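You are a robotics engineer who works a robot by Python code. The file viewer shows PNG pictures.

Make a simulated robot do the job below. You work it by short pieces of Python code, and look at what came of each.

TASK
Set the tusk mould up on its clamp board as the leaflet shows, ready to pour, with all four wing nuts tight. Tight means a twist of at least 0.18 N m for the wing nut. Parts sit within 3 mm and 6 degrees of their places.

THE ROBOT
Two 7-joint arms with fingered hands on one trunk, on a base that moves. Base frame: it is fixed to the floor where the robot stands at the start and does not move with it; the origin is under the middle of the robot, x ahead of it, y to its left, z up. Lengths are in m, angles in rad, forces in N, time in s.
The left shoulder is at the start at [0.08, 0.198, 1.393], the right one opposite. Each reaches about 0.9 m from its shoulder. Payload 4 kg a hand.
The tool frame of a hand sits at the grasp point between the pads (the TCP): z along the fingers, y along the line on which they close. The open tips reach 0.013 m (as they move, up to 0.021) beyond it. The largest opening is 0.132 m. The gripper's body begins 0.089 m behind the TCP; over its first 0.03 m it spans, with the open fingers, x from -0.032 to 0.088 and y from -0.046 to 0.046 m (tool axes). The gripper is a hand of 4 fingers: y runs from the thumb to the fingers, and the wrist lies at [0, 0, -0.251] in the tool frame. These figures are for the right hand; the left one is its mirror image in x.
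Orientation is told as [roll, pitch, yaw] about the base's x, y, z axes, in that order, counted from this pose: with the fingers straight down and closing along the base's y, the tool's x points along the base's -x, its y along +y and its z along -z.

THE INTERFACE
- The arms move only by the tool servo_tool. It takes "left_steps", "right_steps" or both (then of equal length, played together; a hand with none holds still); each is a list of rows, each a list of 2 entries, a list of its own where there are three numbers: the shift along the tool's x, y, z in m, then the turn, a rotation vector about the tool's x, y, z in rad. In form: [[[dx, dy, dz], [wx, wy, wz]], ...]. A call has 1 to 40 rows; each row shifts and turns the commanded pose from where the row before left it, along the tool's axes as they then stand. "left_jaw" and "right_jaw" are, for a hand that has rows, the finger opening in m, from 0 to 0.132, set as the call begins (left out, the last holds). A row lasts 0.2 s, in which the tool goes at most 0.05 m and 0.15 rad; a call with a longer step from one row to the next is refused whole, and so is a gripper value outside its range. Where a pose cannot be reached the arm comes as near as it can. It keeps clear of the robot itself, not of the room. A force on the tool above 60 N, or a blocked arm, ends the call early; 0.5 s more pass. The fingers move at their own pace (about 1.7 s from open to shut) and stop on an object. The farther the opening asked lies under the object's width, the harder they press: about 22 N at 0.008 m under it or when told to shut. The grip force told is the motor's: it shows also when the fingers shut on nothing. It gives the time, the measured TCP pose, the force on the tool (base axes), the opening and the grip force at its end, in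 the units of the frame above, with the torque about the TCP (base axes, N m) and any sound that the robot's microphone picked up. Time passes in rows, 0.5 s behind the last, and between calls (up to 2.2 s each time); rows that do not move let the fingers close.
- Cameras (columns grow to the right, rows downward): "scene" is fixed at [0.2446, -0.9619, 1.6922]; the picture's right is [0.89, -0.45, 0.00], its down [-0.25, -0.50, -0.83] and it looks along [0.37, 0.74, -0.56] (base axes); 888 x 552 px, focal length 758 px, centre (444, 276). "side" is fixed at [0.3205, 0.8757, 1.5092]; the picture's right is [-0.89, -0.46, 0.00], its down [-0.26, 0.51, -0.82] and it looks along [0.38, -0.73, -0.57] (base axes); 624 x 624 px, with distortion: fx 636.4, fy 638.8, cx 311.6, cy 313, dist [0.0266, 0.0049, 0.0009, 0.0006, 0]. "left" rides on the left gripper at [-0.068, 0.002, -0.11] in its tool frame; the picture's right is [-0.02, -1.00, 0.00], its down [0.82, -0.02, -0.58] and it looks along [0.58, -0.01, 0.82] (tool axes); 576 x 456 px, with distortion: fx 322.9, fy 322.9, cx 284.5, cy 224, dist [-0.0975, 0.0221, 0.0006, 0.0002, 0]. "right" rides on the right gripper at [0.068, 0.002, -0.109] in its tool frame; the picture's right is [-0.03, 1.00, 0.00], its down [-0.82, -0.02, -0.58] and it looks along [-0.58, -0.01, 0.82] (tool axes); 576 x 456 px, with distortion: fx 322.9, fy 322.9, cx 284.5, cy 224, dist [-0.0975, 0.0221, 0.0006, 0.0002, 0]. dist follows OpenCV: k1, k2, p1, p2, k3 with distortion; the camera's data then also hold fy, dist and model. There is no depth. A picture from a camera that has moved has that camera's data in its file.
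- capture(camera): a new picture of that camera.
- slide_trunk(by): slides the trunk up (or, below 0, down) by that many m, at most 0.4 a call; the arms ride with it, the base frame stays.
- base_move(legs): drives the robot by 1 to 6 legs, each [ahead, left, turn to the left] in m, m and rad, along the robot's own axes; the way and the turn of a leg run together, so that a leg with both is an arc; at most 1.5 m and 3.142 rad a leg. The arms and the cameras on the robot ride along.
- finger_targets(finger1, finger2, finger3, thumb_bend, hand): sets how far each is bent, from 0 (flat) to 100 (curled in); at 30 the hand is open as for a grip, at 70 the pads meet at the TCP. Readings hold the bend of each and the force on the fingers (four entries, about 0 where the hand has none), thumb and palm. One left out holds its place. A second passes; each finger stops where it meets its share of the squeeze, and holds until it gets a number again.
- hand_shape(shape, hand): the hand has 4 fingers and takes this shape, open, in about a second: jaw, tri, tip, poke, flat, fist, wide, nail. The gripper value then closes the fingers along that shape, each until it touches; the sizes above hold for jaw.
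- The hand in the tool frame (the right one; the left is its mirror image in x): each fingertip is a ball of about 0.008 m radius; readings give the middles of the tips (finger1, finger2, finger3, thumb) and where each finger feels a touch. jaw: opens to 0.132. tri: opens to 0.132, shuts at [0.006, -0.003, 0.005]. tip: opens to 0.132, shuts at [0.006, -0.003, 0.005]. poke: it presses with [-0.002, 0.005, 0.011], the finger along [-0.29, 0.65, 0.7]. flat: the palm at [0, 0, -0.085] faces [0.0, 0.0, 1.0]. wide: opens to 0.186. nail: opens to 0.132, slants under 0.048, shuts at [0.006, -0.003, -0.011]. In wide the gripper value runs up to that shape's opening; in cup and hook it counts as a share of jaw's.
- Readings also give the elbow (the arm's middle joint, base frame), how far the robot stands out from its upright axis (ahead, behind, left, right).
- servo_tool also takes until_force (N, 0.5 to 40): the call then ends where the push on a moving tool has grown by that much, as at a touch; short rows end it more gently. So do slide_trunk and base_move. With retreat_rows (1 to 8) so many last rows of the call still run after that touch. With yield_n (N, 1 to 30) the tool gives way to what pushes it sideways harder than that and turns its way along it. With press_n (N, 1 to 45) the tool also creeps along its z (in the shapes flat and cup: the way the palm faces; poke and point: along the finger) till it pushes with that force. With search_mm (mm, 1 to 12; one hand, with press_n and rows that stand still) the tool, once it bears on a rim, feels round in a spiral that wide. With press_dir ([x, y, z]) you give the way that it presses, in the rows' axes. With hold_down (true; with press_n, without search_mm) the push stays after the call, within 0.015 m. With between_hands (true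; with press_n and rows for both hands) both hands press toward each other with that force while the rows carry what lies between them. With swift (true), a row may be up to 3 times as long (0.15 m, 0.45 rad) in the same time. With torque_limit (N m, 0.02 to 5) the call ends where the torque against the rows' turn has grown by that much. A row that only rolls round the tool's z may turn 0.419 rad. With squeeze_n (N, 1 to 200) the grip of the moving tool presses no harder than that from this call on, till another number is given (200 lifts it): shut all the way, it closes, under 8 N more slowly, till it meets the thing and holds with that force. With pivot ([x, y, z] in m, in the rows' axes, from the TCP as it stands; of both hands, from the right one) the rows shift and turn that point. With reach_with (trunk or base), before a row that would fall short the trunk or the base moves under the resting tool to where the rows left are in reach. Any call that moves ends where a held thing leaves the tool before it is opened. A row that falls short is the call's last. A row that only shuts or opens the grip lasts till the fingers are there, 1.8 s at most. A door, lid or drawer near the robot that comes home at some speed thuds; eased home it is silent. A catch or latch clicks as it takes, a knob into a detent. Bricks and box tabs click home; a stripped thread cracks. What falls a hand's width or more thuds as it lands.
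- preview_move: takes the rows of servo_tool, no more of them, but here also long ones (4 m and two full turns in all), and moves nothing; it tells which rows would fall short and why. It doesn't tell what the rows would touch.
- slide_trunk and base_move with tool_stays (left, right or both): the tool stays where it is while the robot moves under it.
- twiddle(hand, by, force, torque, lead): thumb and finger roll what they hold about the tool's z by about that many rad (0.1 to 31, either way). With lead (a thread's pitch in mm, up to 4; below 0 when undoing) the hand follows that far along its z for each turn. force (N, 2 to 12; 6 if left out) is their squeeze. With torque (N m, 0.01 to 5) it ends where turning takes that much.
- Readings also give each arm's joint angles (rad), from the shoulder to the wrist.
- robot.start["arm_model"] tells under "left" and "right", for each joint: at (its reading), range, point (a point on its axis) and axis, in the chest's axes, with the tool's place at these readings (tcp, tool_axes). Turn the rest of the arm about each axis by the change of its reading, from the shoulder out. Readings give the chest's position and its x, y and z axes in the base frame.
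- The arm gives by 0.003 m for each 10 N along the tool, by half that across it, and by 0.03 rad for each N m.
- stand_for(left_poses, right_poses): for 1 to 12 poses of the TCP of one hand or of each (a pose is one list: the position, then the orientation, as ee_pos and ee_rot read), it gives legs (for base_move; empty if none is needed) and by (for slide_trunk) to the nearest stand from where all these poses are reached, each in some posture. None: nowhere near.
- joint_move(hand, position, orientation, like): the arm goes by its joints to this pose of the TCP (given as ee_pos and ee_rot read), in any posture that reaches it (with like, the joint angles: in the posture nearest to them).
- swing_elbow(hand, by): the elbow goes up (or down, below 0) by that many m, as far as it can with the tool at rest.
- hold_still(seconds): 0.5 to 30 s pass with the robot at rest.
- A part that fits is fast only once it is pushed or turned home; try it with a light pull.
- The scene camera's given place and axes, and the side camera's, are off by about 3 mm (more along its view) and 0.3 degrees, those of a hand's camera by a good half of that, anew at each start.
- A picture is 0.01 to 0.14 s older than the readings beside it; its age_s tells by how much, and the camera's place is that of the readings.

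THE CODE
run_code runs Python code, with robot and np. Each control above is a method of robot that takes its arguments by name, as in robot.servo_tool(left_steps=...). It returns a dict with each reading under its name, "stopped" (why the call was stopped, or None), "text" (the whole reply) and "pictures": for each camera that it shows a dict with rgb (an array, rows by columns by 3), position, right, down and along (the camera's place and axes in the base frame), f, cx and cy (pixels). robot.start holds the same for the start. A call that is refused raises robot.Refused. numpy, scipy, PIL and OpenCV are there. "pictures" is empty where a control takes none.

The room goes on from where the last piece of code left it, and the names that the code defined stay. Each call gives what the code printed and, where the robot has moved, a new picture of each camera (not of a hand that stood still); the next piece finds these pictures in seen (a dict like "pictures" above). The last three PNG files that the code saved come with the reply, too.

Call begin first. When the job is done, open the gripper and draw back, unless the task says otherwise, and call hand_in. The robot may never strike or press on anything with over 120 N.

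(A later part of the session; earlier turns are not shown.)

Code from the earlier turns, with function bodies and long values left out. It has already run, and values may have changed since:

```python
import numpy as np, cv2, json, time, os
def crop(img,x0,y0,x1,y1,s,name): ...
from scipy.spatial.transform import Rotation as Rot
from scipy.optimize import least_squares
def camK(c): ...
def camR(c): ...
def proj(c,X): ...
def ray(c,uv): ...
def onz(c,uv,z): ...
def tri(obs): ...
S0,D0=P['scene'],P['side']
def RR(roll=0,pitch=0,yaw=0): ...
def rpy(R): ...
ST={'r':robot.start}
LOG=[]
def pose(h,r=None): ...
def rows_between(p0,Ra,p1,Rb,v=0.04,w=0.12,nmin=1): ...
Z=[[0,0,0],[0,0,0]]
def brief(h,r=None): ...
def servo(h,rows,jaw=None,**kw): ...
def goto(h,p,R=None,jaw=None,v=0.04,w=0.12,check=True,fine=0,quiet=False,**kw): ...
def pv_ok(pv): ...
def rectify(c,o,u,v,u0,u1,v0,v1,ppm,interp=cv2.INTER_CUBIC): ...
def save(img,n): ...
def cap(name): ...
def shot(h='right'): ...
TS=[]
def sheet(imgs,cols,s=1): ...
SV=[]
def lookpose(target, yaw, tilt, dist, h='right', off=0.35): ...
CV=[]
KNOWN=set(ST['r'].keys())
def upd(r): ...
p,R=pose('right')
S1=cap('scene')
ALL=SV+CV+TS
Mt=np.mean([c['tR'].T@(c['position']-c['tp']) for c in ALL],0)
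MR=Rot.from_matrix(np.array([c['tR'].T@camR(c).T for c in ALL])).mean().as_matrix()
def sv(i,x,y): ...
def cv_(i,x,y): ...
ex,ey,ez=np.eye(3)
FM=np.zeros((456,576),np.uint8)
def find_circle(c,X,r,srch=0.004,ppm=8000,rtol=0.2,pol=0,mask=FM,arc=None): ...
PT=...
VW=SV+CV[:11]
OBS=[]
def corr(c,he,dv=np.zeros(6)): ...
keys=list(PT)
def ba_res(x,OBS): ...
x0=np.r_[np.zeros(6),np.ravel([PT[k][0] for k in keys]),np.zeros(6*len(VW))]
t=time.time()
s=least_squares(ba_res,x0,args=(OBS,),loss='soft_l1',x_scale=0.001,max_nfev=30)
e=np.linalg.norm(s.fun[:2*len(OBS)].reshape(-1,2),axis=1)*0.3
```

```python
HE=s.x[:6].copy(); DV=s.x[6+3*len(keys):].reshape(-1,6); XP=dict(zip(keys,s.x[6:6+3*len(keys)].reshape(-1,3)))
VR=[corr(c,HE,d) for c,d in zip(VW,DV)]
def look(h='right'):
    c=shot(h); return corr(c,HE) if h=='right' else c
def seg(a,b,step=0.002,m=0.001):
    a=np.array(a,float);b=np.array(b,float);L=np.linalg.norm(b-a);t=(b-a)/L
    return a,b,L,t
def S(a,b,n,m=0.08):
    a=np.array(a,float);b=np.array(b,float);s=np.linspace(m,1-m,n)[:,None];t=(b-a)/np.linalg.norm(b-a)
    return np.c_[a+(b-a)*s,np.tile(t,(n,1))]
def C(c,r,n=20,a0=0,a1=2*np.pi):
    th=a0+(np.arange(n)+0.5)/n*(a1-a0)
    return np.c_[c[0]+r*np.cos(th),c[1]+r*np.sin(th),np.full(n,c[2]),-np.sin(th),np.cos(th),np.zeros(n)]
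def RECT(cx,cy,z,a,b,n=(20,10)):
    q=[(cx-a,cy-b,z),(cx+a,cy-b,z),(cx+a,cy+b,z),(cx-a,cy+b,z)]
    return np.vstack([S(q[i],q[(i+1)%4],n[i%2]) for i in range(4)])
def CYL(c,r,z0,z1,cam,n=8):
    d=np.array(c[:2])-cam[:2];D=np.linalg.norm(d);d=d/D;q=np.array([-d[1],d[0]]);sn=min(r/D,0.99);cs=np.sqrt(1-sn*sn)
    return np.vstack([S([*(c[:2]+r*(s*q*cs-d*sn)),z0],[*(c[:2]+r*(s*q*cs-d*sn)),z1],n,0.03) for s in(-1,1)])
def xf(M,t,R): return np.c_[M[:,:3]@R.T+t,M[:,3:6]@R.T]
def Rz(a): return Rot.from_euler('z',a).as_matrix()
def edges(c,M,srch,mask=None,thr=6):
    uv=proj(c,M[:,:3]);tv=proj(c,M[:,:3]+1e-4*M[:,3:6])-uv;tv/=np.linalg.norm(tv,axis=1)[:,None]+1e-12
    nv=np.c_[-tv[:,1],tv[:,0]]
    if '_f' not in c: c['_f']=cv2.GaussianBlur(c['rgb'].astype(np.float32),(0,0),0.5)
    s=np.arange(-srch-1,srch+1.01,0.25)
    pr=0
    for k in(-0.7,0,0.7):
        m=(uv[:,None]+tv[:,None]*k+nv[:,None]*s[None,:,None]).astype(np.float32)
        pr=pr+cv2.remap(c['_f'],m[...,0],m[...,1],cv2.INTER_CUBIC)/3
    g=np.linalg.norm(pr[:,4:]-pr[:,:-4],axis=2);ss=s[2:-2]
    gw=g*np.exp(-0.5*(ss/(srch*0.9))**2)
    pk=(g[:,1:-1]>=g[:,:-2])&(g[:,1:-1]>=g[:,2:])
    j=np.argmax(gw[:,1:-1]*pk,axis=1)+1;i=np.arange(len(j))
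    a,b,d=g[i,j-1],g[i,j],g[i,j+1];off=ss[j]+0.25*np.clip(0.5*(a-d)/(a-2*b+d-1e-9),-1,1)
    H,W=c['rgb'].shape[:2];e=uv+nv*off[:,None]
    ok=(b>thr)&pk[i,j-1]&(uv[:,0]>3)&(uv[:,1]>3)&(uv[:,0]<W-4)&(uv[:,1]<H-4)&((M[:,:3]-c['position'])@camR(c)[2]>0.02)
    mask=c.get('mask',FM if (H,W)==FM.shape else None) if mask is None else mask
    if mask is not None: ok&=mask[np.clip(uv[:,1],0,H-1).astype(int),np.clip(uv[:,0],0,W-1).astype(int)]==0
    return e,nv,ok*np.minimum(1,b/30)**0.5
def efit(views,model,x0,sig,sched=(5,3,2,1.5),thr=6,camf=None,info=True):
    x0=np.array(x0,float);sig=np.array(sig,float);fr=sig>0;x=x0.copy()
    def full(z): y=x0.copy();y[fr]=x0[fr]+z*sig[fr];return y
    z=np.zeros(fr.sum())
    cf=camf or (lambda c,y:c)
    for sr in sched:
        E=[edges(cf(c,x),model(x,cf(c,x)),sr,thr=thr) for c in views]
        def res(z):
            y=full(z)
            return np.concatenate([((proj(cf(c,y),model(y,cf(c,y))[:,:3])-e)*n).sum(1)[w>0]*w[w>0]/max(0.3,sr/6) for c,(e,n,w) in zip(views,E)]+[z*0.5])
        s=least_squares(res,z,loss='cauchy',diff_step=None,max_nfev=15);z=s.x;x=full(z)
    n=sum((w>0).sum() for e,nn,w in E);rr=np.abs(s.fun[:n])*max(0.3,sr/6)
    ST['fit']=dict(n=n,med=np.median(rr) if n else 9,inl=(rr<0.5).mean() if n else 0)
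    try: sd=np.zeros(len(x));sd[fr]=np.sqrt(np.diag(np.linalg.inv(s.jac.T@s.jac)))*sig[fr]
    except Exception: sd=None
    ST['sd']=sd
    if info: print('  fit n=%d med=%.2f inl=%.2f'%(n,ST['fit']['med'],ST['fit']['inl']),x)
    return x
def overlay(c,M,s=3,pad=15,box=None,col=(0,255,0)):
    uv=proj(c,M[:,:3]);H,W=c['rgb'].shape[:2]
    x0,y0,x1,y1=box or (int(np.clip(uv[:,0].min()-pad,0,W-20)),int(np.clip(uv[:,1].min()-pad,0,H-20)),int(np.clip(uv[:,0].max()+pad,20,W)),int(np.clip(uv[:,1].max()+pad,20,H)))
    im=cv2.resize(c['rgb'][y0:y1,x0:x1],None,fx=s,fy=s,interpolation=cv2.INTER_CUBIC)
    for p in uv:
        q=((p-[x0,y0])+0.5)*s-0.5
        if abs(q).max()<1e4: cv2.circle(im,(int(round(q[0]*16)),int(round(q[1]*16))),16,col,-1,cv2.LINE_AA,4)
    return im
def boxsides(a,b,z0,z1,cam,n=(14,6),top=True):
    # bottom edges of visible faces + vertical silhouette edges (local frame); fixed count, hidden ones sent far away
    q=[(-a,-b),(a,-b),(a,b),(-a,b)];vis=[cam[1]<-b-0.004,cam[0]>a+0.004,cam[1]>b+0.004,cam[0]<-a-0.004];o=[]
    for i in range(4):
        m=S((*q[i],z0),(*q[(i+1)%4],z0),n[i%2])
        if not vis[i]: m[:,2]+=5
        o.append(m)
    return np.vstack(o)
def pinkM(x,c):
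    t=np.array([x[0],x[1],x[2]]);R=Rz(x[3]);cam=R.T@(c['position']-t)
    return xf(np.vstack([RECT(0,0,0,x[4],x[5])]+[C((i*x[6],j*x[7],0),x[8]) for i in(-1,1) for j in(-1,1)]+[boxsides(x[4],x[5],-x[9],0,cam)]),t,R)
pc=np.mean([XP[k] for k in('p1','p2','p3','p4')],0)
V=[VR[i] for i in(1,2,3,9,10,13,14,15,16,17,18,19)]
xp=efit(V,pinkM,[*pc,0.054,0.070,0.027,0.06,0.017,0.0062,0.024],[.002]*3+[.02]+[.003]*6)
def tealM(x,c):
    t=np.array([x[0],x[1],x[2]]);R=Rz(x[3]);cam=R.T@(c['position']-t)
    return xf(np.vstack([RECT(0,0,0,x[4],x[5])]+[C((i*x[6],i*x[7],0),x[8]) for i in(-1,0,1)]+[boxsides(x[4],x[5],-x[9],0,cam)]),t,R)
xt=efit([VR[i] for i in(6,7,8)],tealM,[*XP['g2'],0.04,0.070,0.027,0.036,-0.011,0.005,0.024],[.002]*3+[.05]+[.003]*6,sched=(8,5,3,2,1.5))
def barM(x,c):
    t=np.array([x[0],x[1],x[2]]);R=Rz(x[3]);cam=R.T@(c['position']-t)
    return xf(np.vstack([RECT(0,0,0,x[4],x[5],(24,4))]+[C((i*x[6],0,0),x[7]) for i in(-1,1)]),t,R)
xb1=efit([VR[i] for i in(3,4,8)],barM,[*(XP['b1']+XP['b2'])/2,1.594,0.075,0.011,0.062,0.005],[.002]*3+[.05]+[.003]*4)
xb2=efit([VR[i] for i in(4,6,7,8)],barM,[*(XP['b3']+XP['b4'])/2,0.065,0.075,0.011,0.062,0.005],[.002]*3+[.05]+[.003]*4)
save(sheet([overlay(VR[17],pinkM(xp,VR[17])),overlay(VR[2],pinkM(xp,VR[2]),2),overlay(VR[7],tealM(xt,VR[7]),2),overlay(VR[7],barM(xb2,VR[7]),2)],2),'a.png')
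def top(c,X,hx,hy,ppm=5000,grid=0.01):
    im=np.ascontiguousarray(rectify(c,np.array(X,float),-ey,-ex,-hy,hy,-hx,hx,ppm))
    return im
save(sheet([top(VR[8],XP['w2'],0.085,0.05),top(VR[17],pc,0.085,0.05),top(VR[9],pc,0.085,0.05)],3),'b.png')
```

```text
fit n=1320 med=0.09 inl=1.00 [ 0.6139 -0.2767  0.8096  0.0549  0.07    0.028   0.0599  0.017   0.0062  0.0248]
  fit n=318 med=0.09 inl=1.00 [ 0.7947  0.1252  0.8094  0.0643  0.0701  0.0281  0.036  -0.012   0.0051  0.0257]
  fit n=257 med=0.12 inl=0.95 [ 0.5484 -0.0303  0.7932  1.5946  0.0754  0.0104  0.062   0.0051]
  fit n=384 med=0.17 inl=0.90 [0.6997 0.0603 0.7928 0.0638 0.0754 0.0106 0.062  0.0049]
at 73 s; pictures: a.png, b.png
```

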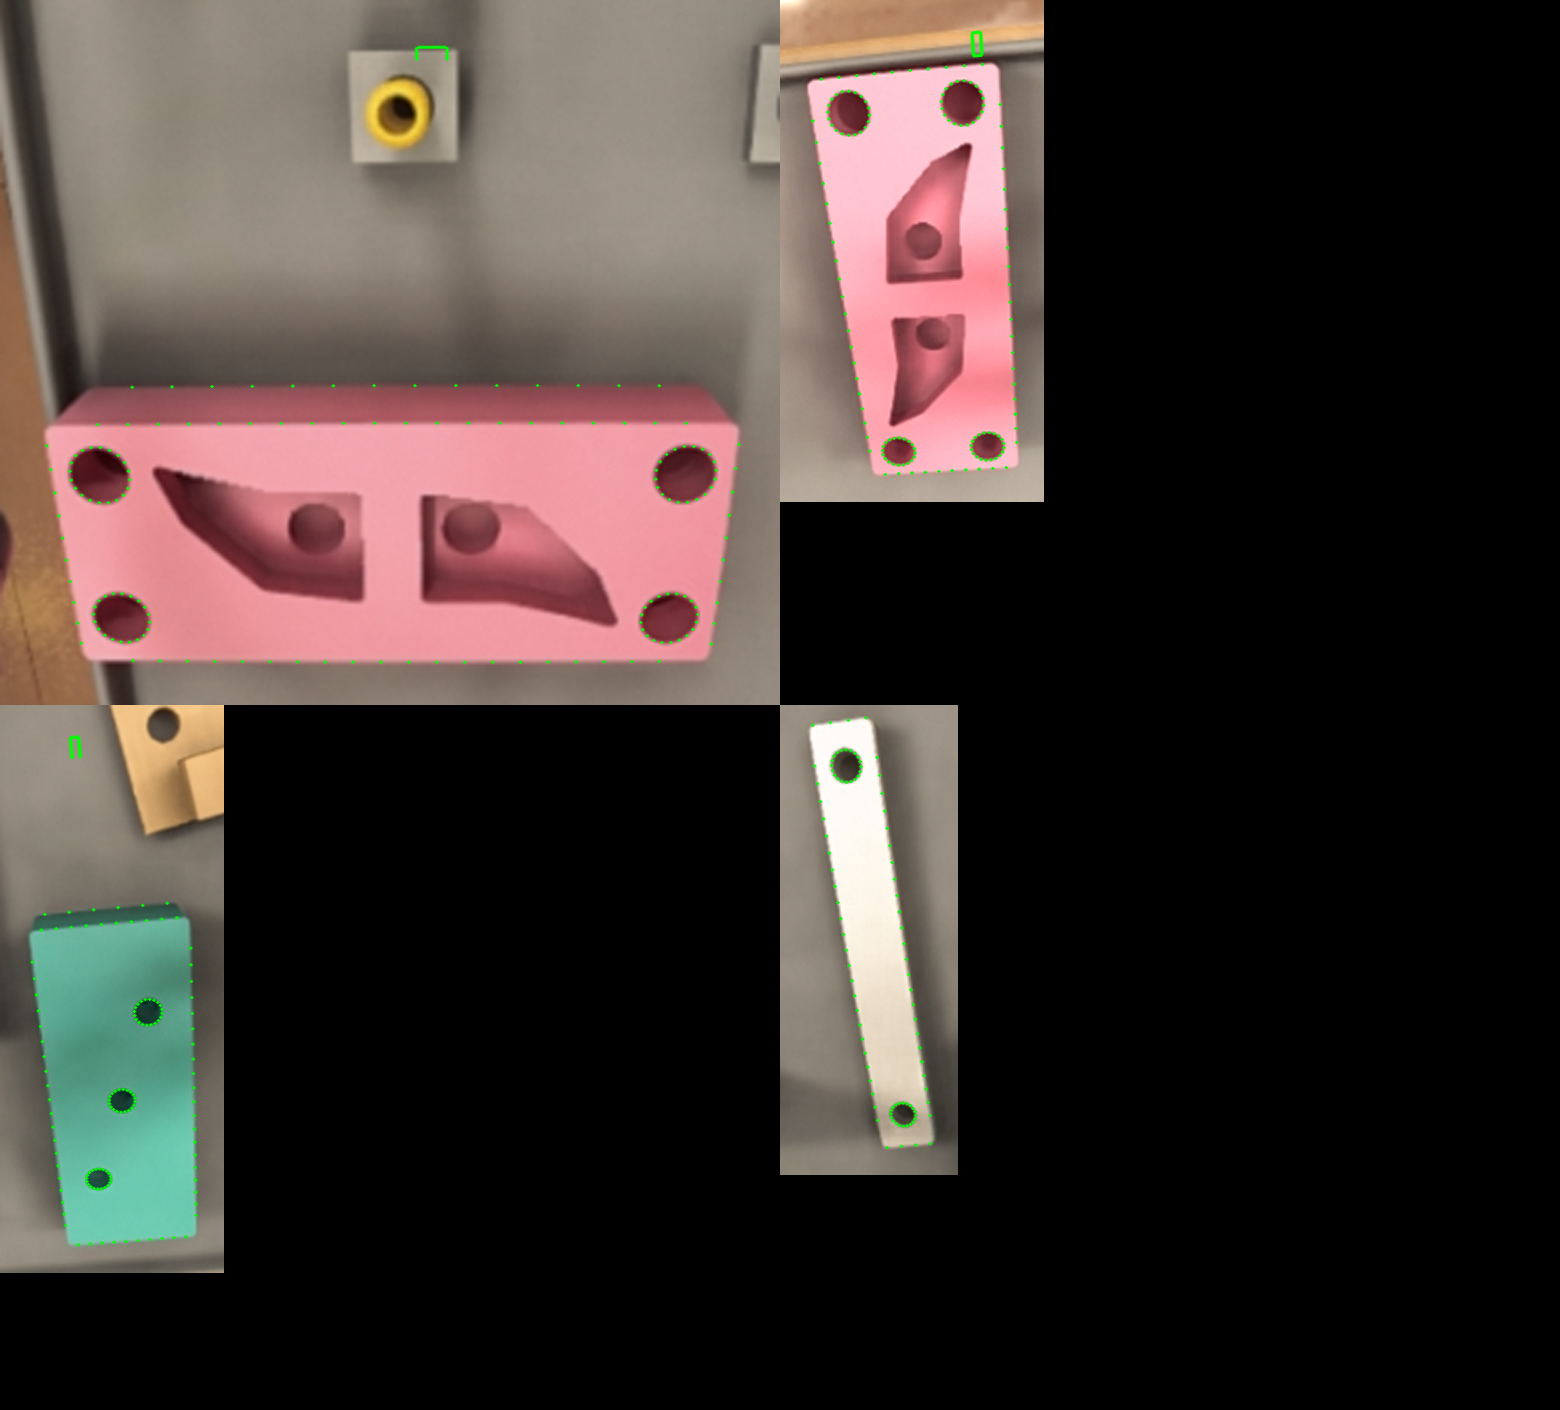

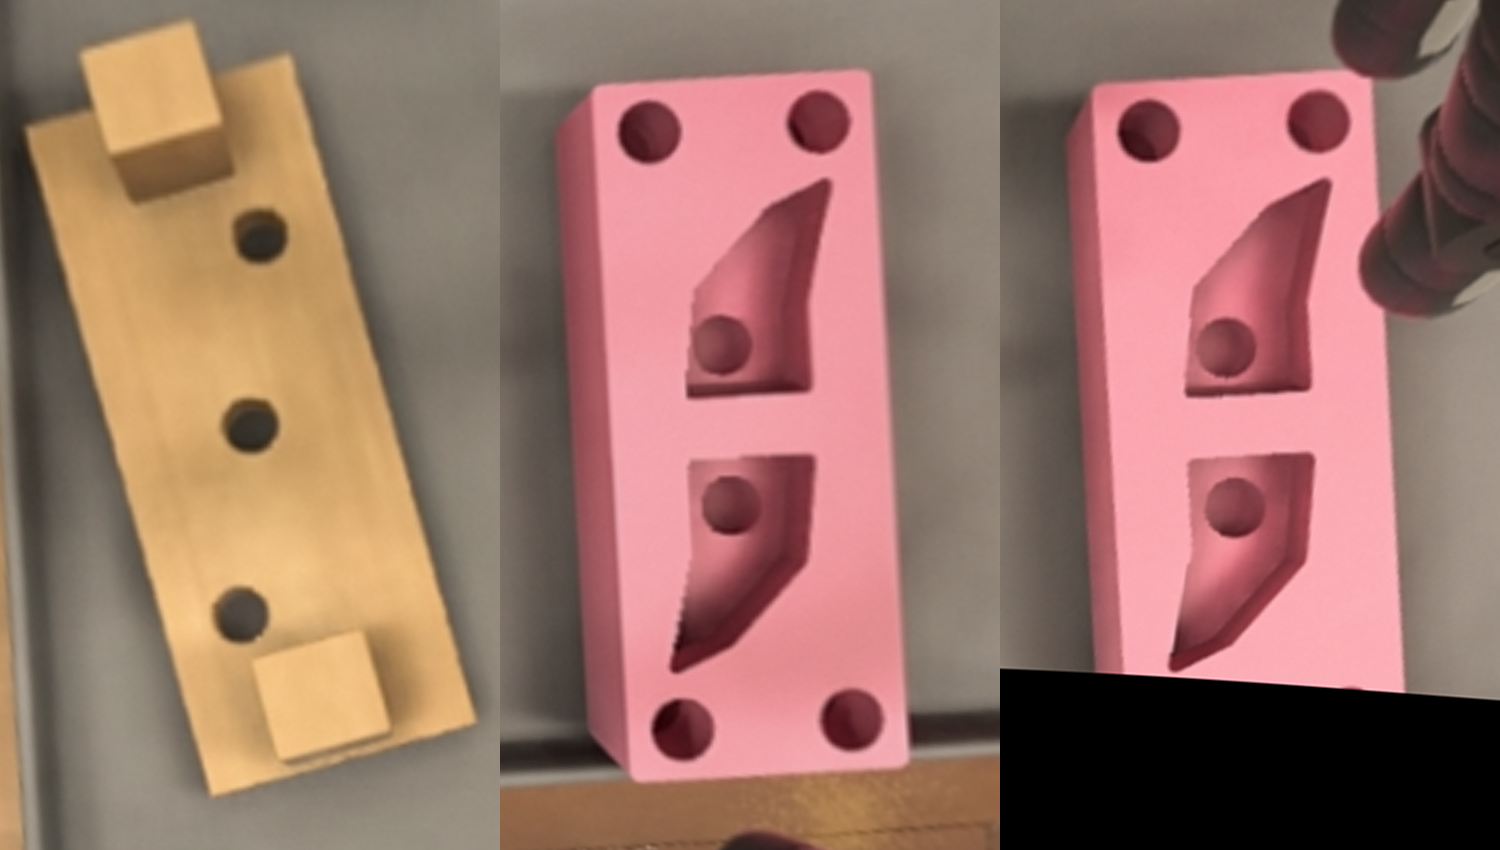

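```python
ZT=0.785
def boxsides(a,b,z0,z1,cam,n=(14,6),top=True):
    q=[(-a,-b),(a,-b),(a,b),(-a,b)];vis=[cam[1]<-b-0.004,cam[0]>a+0.004,cam[1]>b+0.004,cam[0]<-a-0.004];o=[]
    for i in range(4):
        m=S((*q[i],z0),(*q[(i+1)%4],z0),n[i%2])
        if not vis[i]: m[:,2]+=50
        o.append(m)
    return np.vstack(o)
def overlay(c,M,s=3,pad=15,box=None,col=(0,255,0),size=None):
    M=M[(M[:,:3]-c['position'])@camR(c)[2]>0.01];M=M[np.abs(M[:,:3]).max(1)<5]
    uv=proj(c,M[:,:3]);H,W=c['rgb'].shape[:2]
    x0,y0,x1,y1=box or (int(np.clip(uv[:,0].min()-pad,0,W-20)),int(np.clip(uv[:,1].min()-pad,0,H-20)),int(np.clip(uv[:,0].max()+pad,20,W)),int(np.clip(uv[:,1].max()+pad,20,H)))
    if size: s=size/max(x1-x0,y1-y0)
    im=cv2.resize(c['rgb'][y0:y1,x0:x1],None,fx=s,fy=s,interpolation=cv2.INTER_CUBIC)
    for p in uv:
        q=((p-[x0,y0])+0.5)*s-0.5
        if abs(q).max()<1e4: cv2.circle(im,(int(round(q[0]*16)),int(round(q[1]*16))),16,col,-1,cv2.LINE_AA,4)
    return im
def inview(c,X,m=12):
    if (np.array(X)-c['position'])@camR(c)[2]<0.03: return False
    u,v=proj(c,X)[0]
    return m<u<576-m and m<v<456-m and not FM[int(v)-m:int(v)+m,int(u)-m:int(u)+m].any()
def pinM(x,c):
    # x,y,ztop,rtop,r,zh,ah,yaw
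    t=np.array([x[0],x[1],0])
    return np.vstack([C((x[0],x[1],x[2]),x[3],20),CYL(x[:2],x[4],x[5]+0.003,x[2]-0.002,c['position'],6),xf(RECT(0,0,x[5],x[6],x[6],(8,8)),t,Rz(x[7]))])
PIN={};ims=[]
for k,x0 in {'d1':[0.691,-0.185,0.803,0.004,0.005,0.790,0.0095,0.06],'d2':[0.688,-0.133,0.803,0.004,0.005,0.790,0.0095,0.06],'d3':[0.685,-0.081,0.803,0.004,0.005,0.790,0.0095,0.06],'d4':[0.6815,-0.029,0.803,0.004,0.005,0.790,0.0095,0.06],
 'c1':[0.606,-0.086,0.803,0.004,0.005,0.790,0.0095,0.06],'c2':[0.6025,-0.034,0.803,0.004,0.005,0.790,0.0095,0.06],'t1':[0.6126,-0.1899,0.8355,0.0027,0.0045,0.797,0.009,0.06],'t2':[0.6092,-0.1381,0.8355,0.0027,0.0045,0.797,0.009,0.06]}.items():
    V=[c for c in VR if inview(c,x0[:3]) and np.linalg.norm(c['position']-x0[:3])<0.28]
    print(k,len(V),end='');PIN[k]=efit(V,pinM,x0,[.002,.002,.003,.001,.001,.003,.002,.05],sched=(5,4,3,2,1.5))
    c=max(V,key=lambda c:np.linalg.norm((c['position']-x0[:3])[:2])/np.linalg.norm(c['position']-x0[:3])**3)
    ims.append(overlay(c,pinM(PIN[k],c),size=330,pad=8))
save(sheet(ims,4),'a.png')
def woodM(x,c):
    t=np.array([x[0],x[1],x[2]]);R=Rz(x[3]);cam=R.T@(c['position']-t)
    return xf(np.vstack([RECT(0,0,0,x[4],x[5])]+[C((i*x[6],i*x[7],0),x[8]) for i in(-1,0,1)]+[RECT(i*x[9],0,x[10],x[11],x[12],(8,8)) for i in(-1,1)]),t,R)
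xw=efit([VR[i] for i in(4,6,7,8)],woodM,[*XP['w2'],0.27,0.069,0.0275,0.036,-0.012,0.0055,0.058,0.018,0.009,0.01],[.002]*3+[.05]+[.003]*9,sched=(6,5,3,2,1.5))
save(sheet([overlay(VR[8],woodM(xw,VR[8]),size=600),overlay(VR[4],woodM(xw,VR[4]),size=600)],2),'b.png')
save(sheet([cv2.resize(VR[5]['rgb'][170:370,160:470],None,fx=4,fy=4,interpolation=cv2.INTER_CUBIC),cv2.resize(VR[3]['rgb'][260:420,180:470],None,fx=4,fy=4,interpolation=cv2.INTER_CUBIC)],1),'c.png')
```

```text
d1 14  fit n=832 med=0.20 inl=0.79 [ 0.6923 -0.1847  0.8064  0.0046  0.006   0.7896  0.011   0.0647]
d2 11  fit n=657 med=0.22 inl=0.78 [ 0.6889 -0.1329  0.8065  0.0045  0.006   0.7895  0.0111  0.0636]
d3 9  fit n=547 med=0.22 inl=0.78 [ 0.6856 -0.0811  0.8068  0.0044  0.006   0.7895  0.011   0.0625]
d4 5  fit n=306 med=0.19 inl=0.77 [ 0.6824 -0.0292  0.8064  0.0045  0.006   0.7893  0.011   0.0634]
c1 6  fit n=370 med=0.16 inl=0.86 [ 0.6059 -0.0862  0.8048  0.0042  0.0059  0.7894  0.011   0.0673]
c2 3  fit n=192 med=0.14 inl=0.86 [ 0.6026 -0.0342  0.8048  0.0042  0.0059  0.7893  0.0111  0.0637]
t1 14  fit n=852 med=0.12 inl=0.89 [ 0.6126 -0.1899  0.8355  0.0028  0.0048  0.7976  0.0101  0.0644]
t2 11  fit n=661 med=0.12 inl=0.93 [ 0.6093 -0.1381  0.8356  0.0028  0.0048  0.7976  0.01    0.0654]
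  fit n=442 med=0.12 inl=0.98 [ 0.6225  0.1429  0.7909  0.2717  0.0695  0.0275  0.036  -0.0121  0.0056  0.0581  0.0179  0.0097  0.0107]
at 73 s; pictures: a.png, b.png, c.png
```

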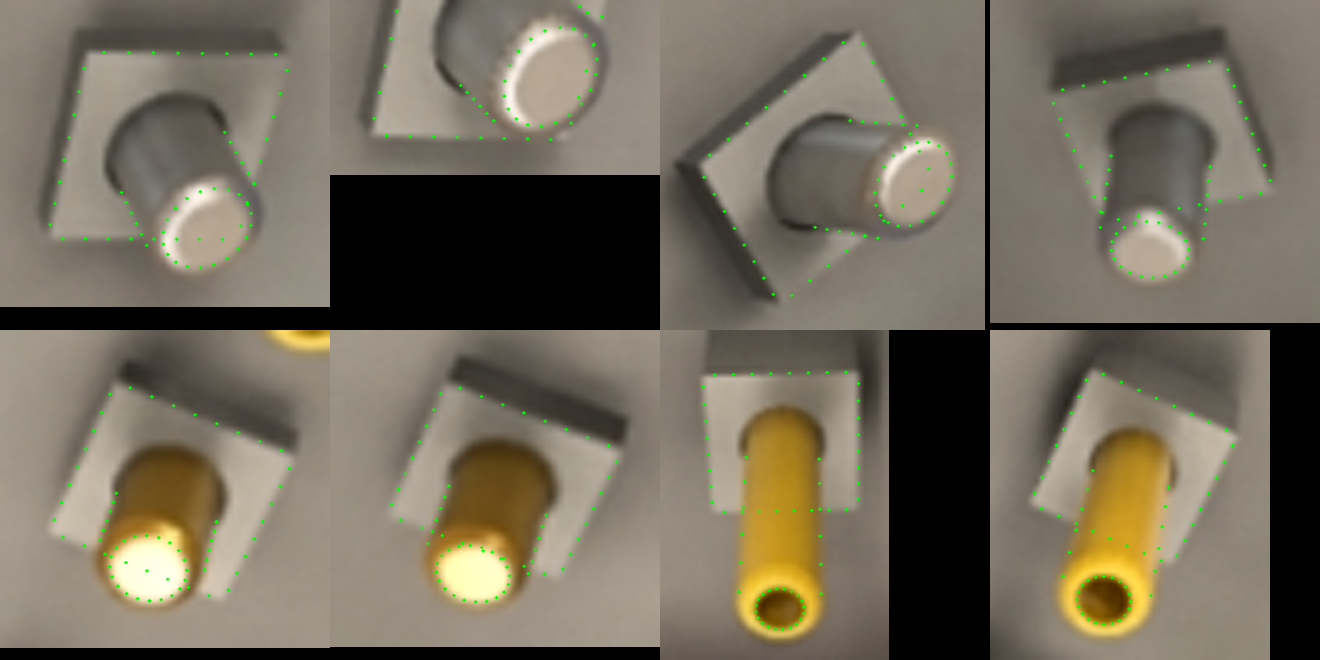

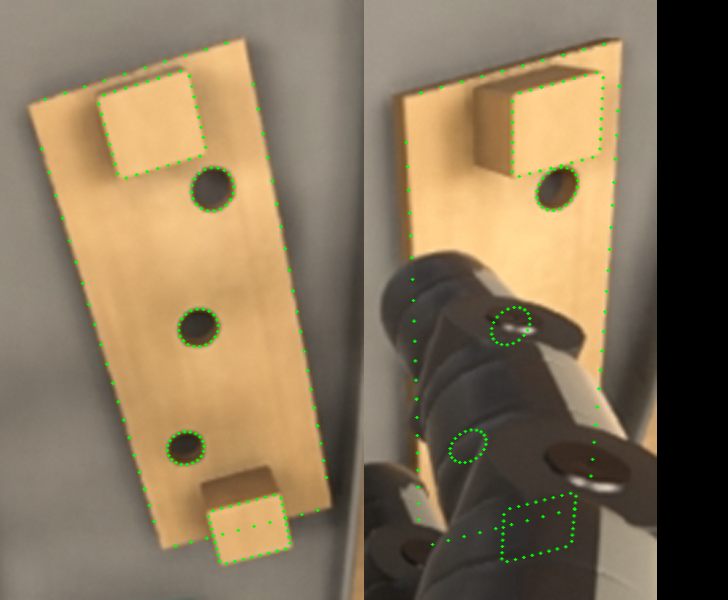

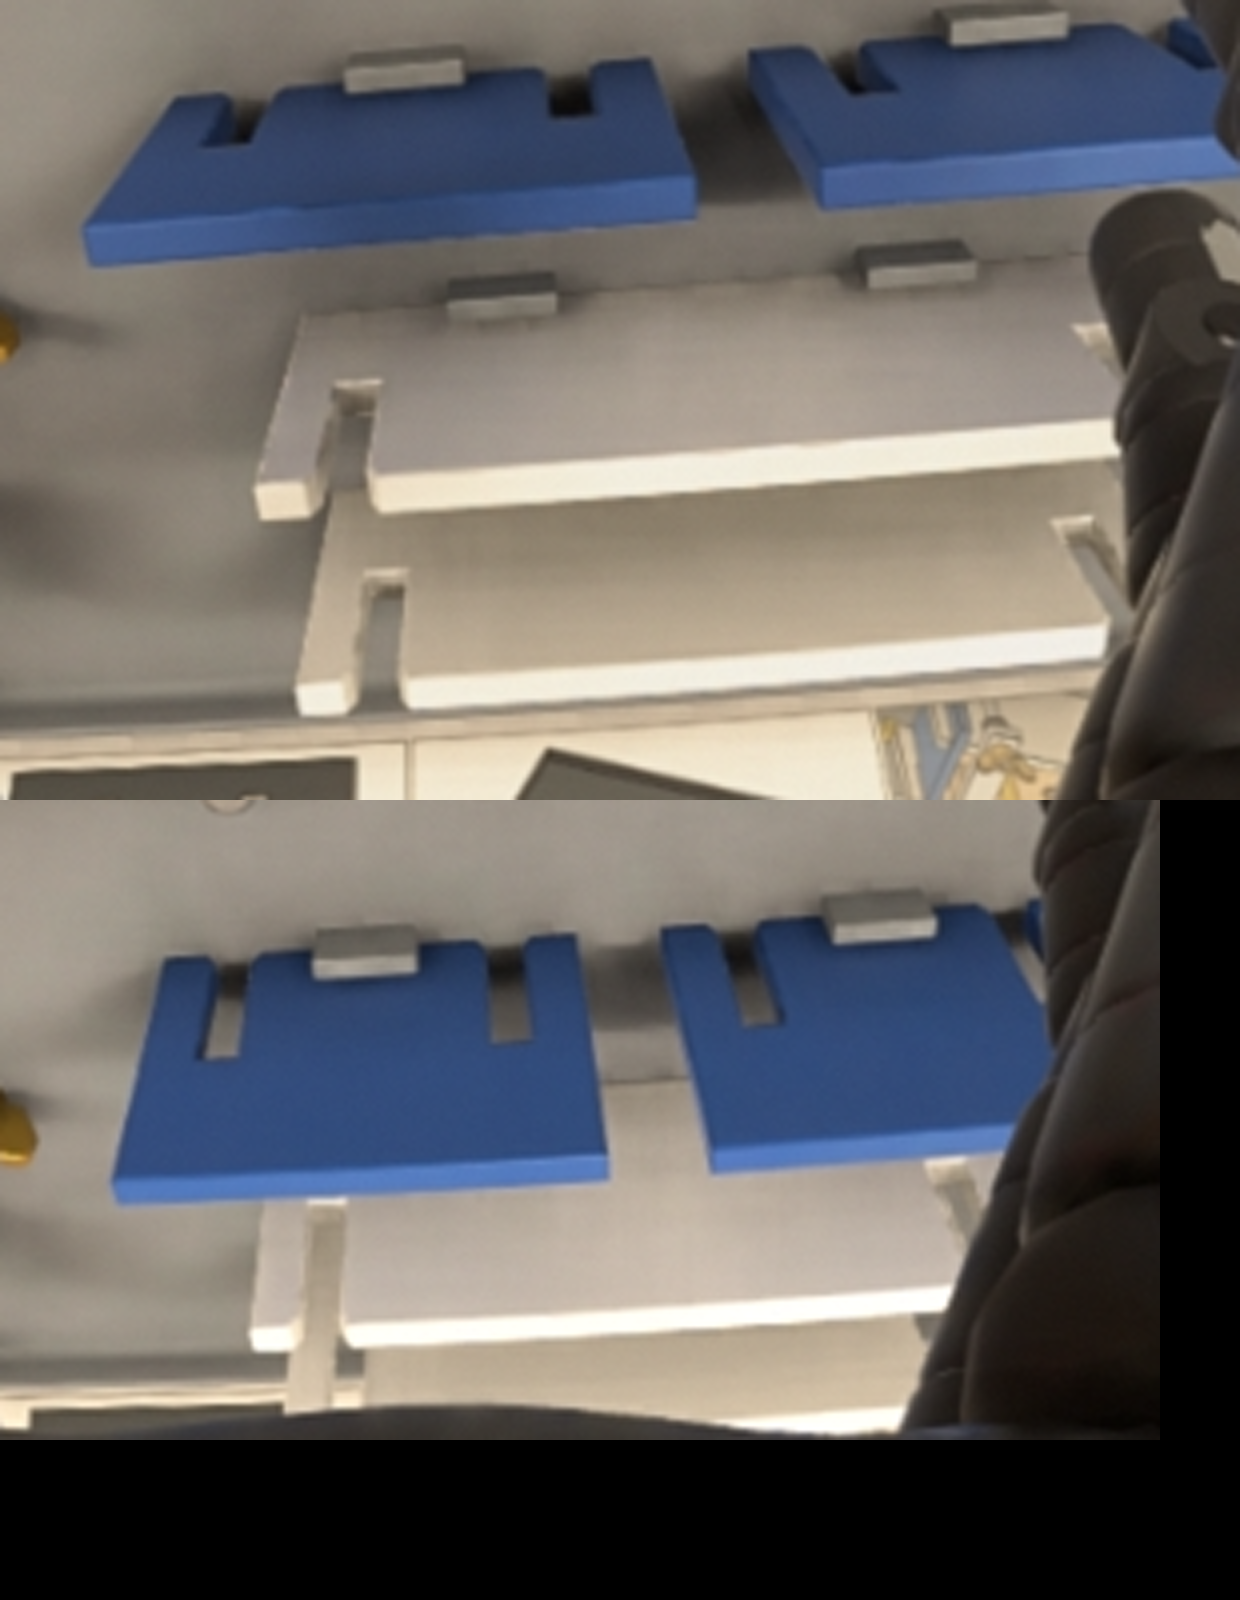

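```python
a=lambda x,y:(VR[5],(160+(x+.5)/4-.5,170+(y+.5)/4-.5)); b=lambda x,y:(VR[3],(180+(x+.5)/4-.5,260+(y-800+.5)/4-.5))
for n,o in [('blue1 top near -y',[a(85,226),b(112,1181)]),('blue1 top near +y',[a(696,175),b(608,1154)]),('blue1 top far -y',[a(90,267),b(117,1204)]),('blue2 top near -y',[a(822,168),b(710,1151)]),('blue1 slot',[a(550,116),b(492,1045)]),('blue1 slot2',[a(594,113),b(533,1041)]),('white1 -y near',[a(255,484),b(250,1327)]),('white slot',[a(332,383),b(306,1197)]),('white slot2',[a(1074,325),b(924,1160)])]:
    print(n,*tri(o))
def wallM(x,c,kind):
    # origin bottom centre; local x along the wall; x: cx,cy,z0,yaw,a,b,h,slotpos,slothalf,slotz
    t=np.array(x[:3]);R=Rz(x[3]);return xf(wallL(x[4:],R.T@(c['position']-t),kind),t,R)
def wallL(d,cam,kind):
    a,b,h,sp,sh,sz=d; y=b*(1 if cam[1]>0 else -1); o=[]
    if kind=='b':
        o+=[RECT(0,0,h,a,b,(20,3))]
        for i in(-1,1):
            o+=[S((i*a,y,0.002),(i*a,y,h),10),S((i*(sp-sh),y,0.004),(i*(sp-sh),y,sz),6),S((i*(sp+sh),y,0.004),(i*(sp+sh),y,sz),6),S((i*(sp-sh),y,sz),(i*(sp+sh),y,sz),3,0.25)]
    else:
        for yy in(-b,b): o+=[S((-sp+sh+0.003,yy,h),(sp-sh-0.003,yy,h),24)]
        for i in(-1,1):
            o+=[S((i*a,y,0.002),(i*a,y,h),10),S((i*a,-b,h),(i*a,b,h),3,0.25),S((i*(sp-sh),y,h-0.004),(i*(sp-sh),y,sz),6),S((i*(sp+sh),y,h-0.004),(i*(sp+sh),y,sz),6),S((i*(sp-sh),y,sz),(i*(sp+sh),y,sz),3,0.25)]
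    return np.vstack(o)
c=look();xp2=efit([c],pinkM,[*(onz(c,(146,107),0.8096)[:2]+[0.003,0]),0.8096,0.04,*xp[4:]],[.003,.003,0,.05]+[0]*6,sched=(10,6,3,2,1.5))
print(onz(c,[(94,19),(148,12),(187,196),(143,198)],0.8096))
goto('right',[0.68,-0.2,0.99],RR(0,0,0))
r=upd(robot.base_move(legs=[[0,0.58,0]]));print(r['robot x, y, heading'],r['stands out'],r['stopped']);brief('right')
```

```text
blue1 top near -y [ 0.7572 -0.2091  0.8492] [0.1, 0.1]
blue1 top near +y [ 0.7505 -0.1102  0.8489] [0.1, 0.0]
blue1 top far -y [ 0.7647 -0.2093  0.849 ] [0.1, 0.0]
blue2 top near -y [ 0.7494 -0.0903  0.8497] [0.1, 0.1]
blue1 slot [ 0.7504 -0.132   0.8197] [0.4, 0.4]
blue1 slot2 [ 0.7503 -0.1236  0.8188] [1.1, 0.9]
white1 -y near [ 0.8086 -0.1863  0.8484] [0.1, 0.1]
white slot [ 0.8088 -0.1765  0.8136] [0.2, 0.2]
white slot2 [ 0.7982 -0.0271  0.815 ] [0.0, 0.0]
  fit n=134 med=0.12 inl=0.99 [ 0.6269 -0.3482  0.8096  0.0335  0.07    0.028   0.0599  0.017   0.0062  0.0248]
[[ 0.5676 -0.3673  0.8096]
 [ 0.5664 -0.3332  0.8096]
 [ 0.6862 -0.3285  0.8096]
 [ 0.6868 -0.3628  0.8096]]
t=74.5 right p=[ 0.6801 -0.1982  0.9896] rot=[0.    0.003 0.004] F=[-0.1, 0.0, -0.2] T=[0.02, 0.0, 0.02] w=0.1321 g=0.0 stop=None
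[0.1824, 0.5731, 0.001] [0.556, 0.275, 0.537, 0.282] None
t=77.9 right p=[0.6797 0.3771 0.99  ] rot=[-0.002  0.004  0.008] F=[0.1, -0.8, -0.2] T=[0.02, 0.03, -0.04] w=0.1321 g=0.0 stop=None
at 78 s; pictures: scene, right, left, side
```

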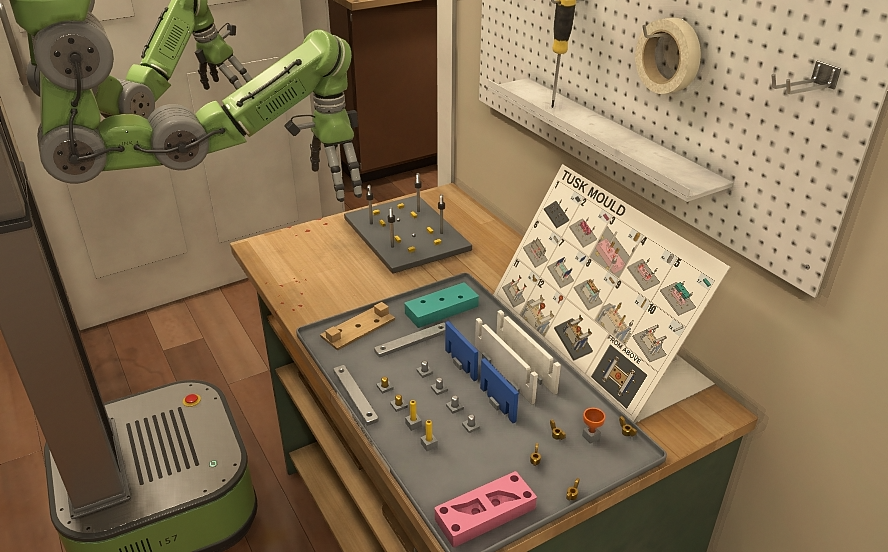

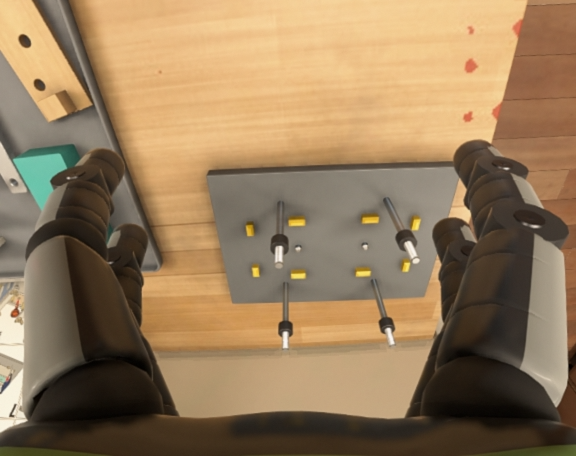

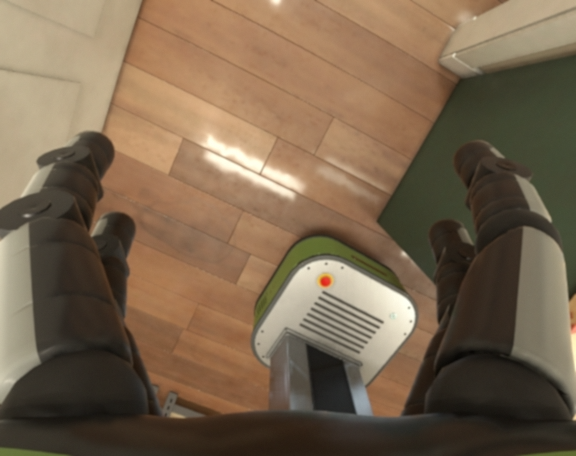

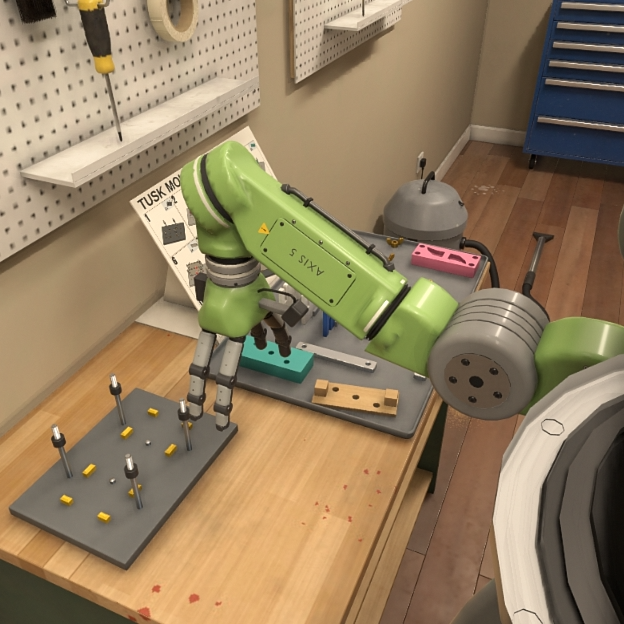

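```python
Ls=seen['left'];Ss=seen['scene']
print('door scene',onz(Ss,[(80,328),(245,281)],0.0)); print('door left cam',onz(Ls,[(140,10),(112,105)],0.0))
print('bench side bottom',onz(Ls,[(378,220),(455,85)],0.0), onz(Ss,[(289,474)],0))
print('estop',tri([(Ss,(192,399)),(Ls,(325,281))]));print('led',tri([(Ss,(213,464)),(Ls,(392,316))]))
zt=tri([(Ss,(213,464)),(Ls,(392,316))])[0][2]
print('top rim',onz(Ss,[(215,387),(235,430),(249,465),(170,382),(200,500),(130,527)],zt))
print('front lower',onz(Ls,[(335,237),(370,255),(400,280)],0.05))
print(ST['r']['robot x, y, heading'],pose('left')[0])
c=look()
print(onz(c,[(207,172),(456,162),(232,303),(423,297)],0.795))
```

```text
door scene [[0.0416 1.5442 0.    ]
 [0.6476 1.5712 0.    ]]
door left cam [[0.7263 1.5898 0.    ]
 [0.42   1.5553 0.    ]]
bench side bottom [[0.5268 0.5657 0.    ]
 [1.0432 0.6049 0.    ]] [[0.5112 0.5533 0.    ]]
estop (array([0.3165, 0.702 , 0.2493]), [1.0, 0.8])
led (array([0.3152, 0.4478, 0.2461]), [0.7, 0.6])
top rim [[0.3814 0.7268 0.2461]
 [0.3908 0.5388 0.2461]
 [0.3925 0.4052 0.2461]
 [0.2733 0.8042 0.2461]
 [0.2613 0.3512 0.2461]
 [0.1027 0.3458 0.2461]]
front lower [[0.4052 0.6837 0.05  ]
 [0.4101 0.5365 0.05  ]
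 [0.3829 0.3792 0.05  ]]
[0.1824, 0.5731, 0.001] [0.6201 1.0267 0.9793]
[[0.7561 0.2916 0.795 ]
 [0.747  0.5513 0.795 ]
 [0.9588 0.2952 0.795 ]
 [0.9517 0.5639 0.795 ]]
at 78 s; pictures: none, as the robot has not moved
```

```python
def base_to(x,y,th=0.0,**kw):
    bx,by,bt=ST['r']['robot x, y, heading']
    d=Rz(-bt)@np.array([x-bx,y-by,0])
    r=upd(robot.base_move(legs=[[float(d[0]),float(d[1]),float(th-bt)]],**kw))
    print('base',r['robot x, y, heading'],'chest',r['chest position'],r['stopped']);return r
KNOWN|={'left_mean force','right_mean force',"right joints allow a turn about the tool's z of","left joints allow a turn about the tool's z of"}
base_to(0.24,0.60)
BV=[]
for p,e in [([0.78,0.425,0.96],(0,0,0)),([0.85,0.425,0.96],(0,0.0,0)),([0.85,0.425,0.96],(0,0.0,1.0)),([0.85,0.39,0.96],(0,0.0,1.6)),([0.85,0.46,0.96],(0,0.0,1.6)),([0.85,0.425,0.96],(0,0.0,-0.8)),([0.85,0.46,0.96],(0,0.0,-1.55)),([0.85,0.39,0.96],(0,0.0,-1.55))]:
    try:
        if abs(e[2]-rpy(pose('right')[1])[2])>2: goto('right',p,RR(0,0,0),quiet=True)
        goto('right',p,RR(*e),quiet=True); servo('right',[Z]); BV.append(shot()); print(BV[-1]['tp'],ST['r']['chest position'],ST['r']['right_joint angles'])
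    except RuntimeError as ex_: print(p,str(ex_)[:300])
save(sheet([c['rgb'] for c in BV],3),'a.png')
```

```text
base [0.2331, 0.6025, 0.001] chest [0.2426, 0.6039, 1.3145] None
[0.777  0.4236 0.9625] [0.24, 0.6027, 1.305] [-0.04, -0.04, 1.318, 0.712, 2.056, 2.63, 0.527]
[0.8507 0.4255 0.9601] [0.2397, 0.6018, 1.3064] [-0.04, 0.372, 0.944, 0.606, 2.171, 2.478, 0.639]
[0.8484 0.4249 0.9596] [0.2394, 0.6017, 1.3064] [-0.033, 0.346, 1.082, 0.436, 2.262, 2.37, -0.279]
[0.8507 0.3901 0.9598] [0.2393, 0.6017, 1.3064] [0.026, 0.344, 1.159, 0.319, 2.302, 2.292, -0.89]
[0.85   0.4613 0.9609] [0.2403, 0.6026, 1.3061] [-0.108, 0.356, 1.127, 0.351, 2.288, 2.313, -0.77]
[0.8502 0.4248 0.9612] [0.239, 0.6009, 1.3093] [-0.042, 0.419, 0.749, 0.82, 2.049, 2.628, 1.321]
[0.8503 0.4608 0.9592] [0.2395, 0.6025, 1.3102] [-0.105, 0.468, 0.635, 0.901, 2.018, 2.674, 2.1]
[0.8497 0.3912 0.961 ] [0.2395, 0.6022, 1.3102] [0.028, 0.443, 0.674, 0.888, 2.012, 2.677, 1.963]
at 98 s; pictures: scene, right, left, side, a.png
```

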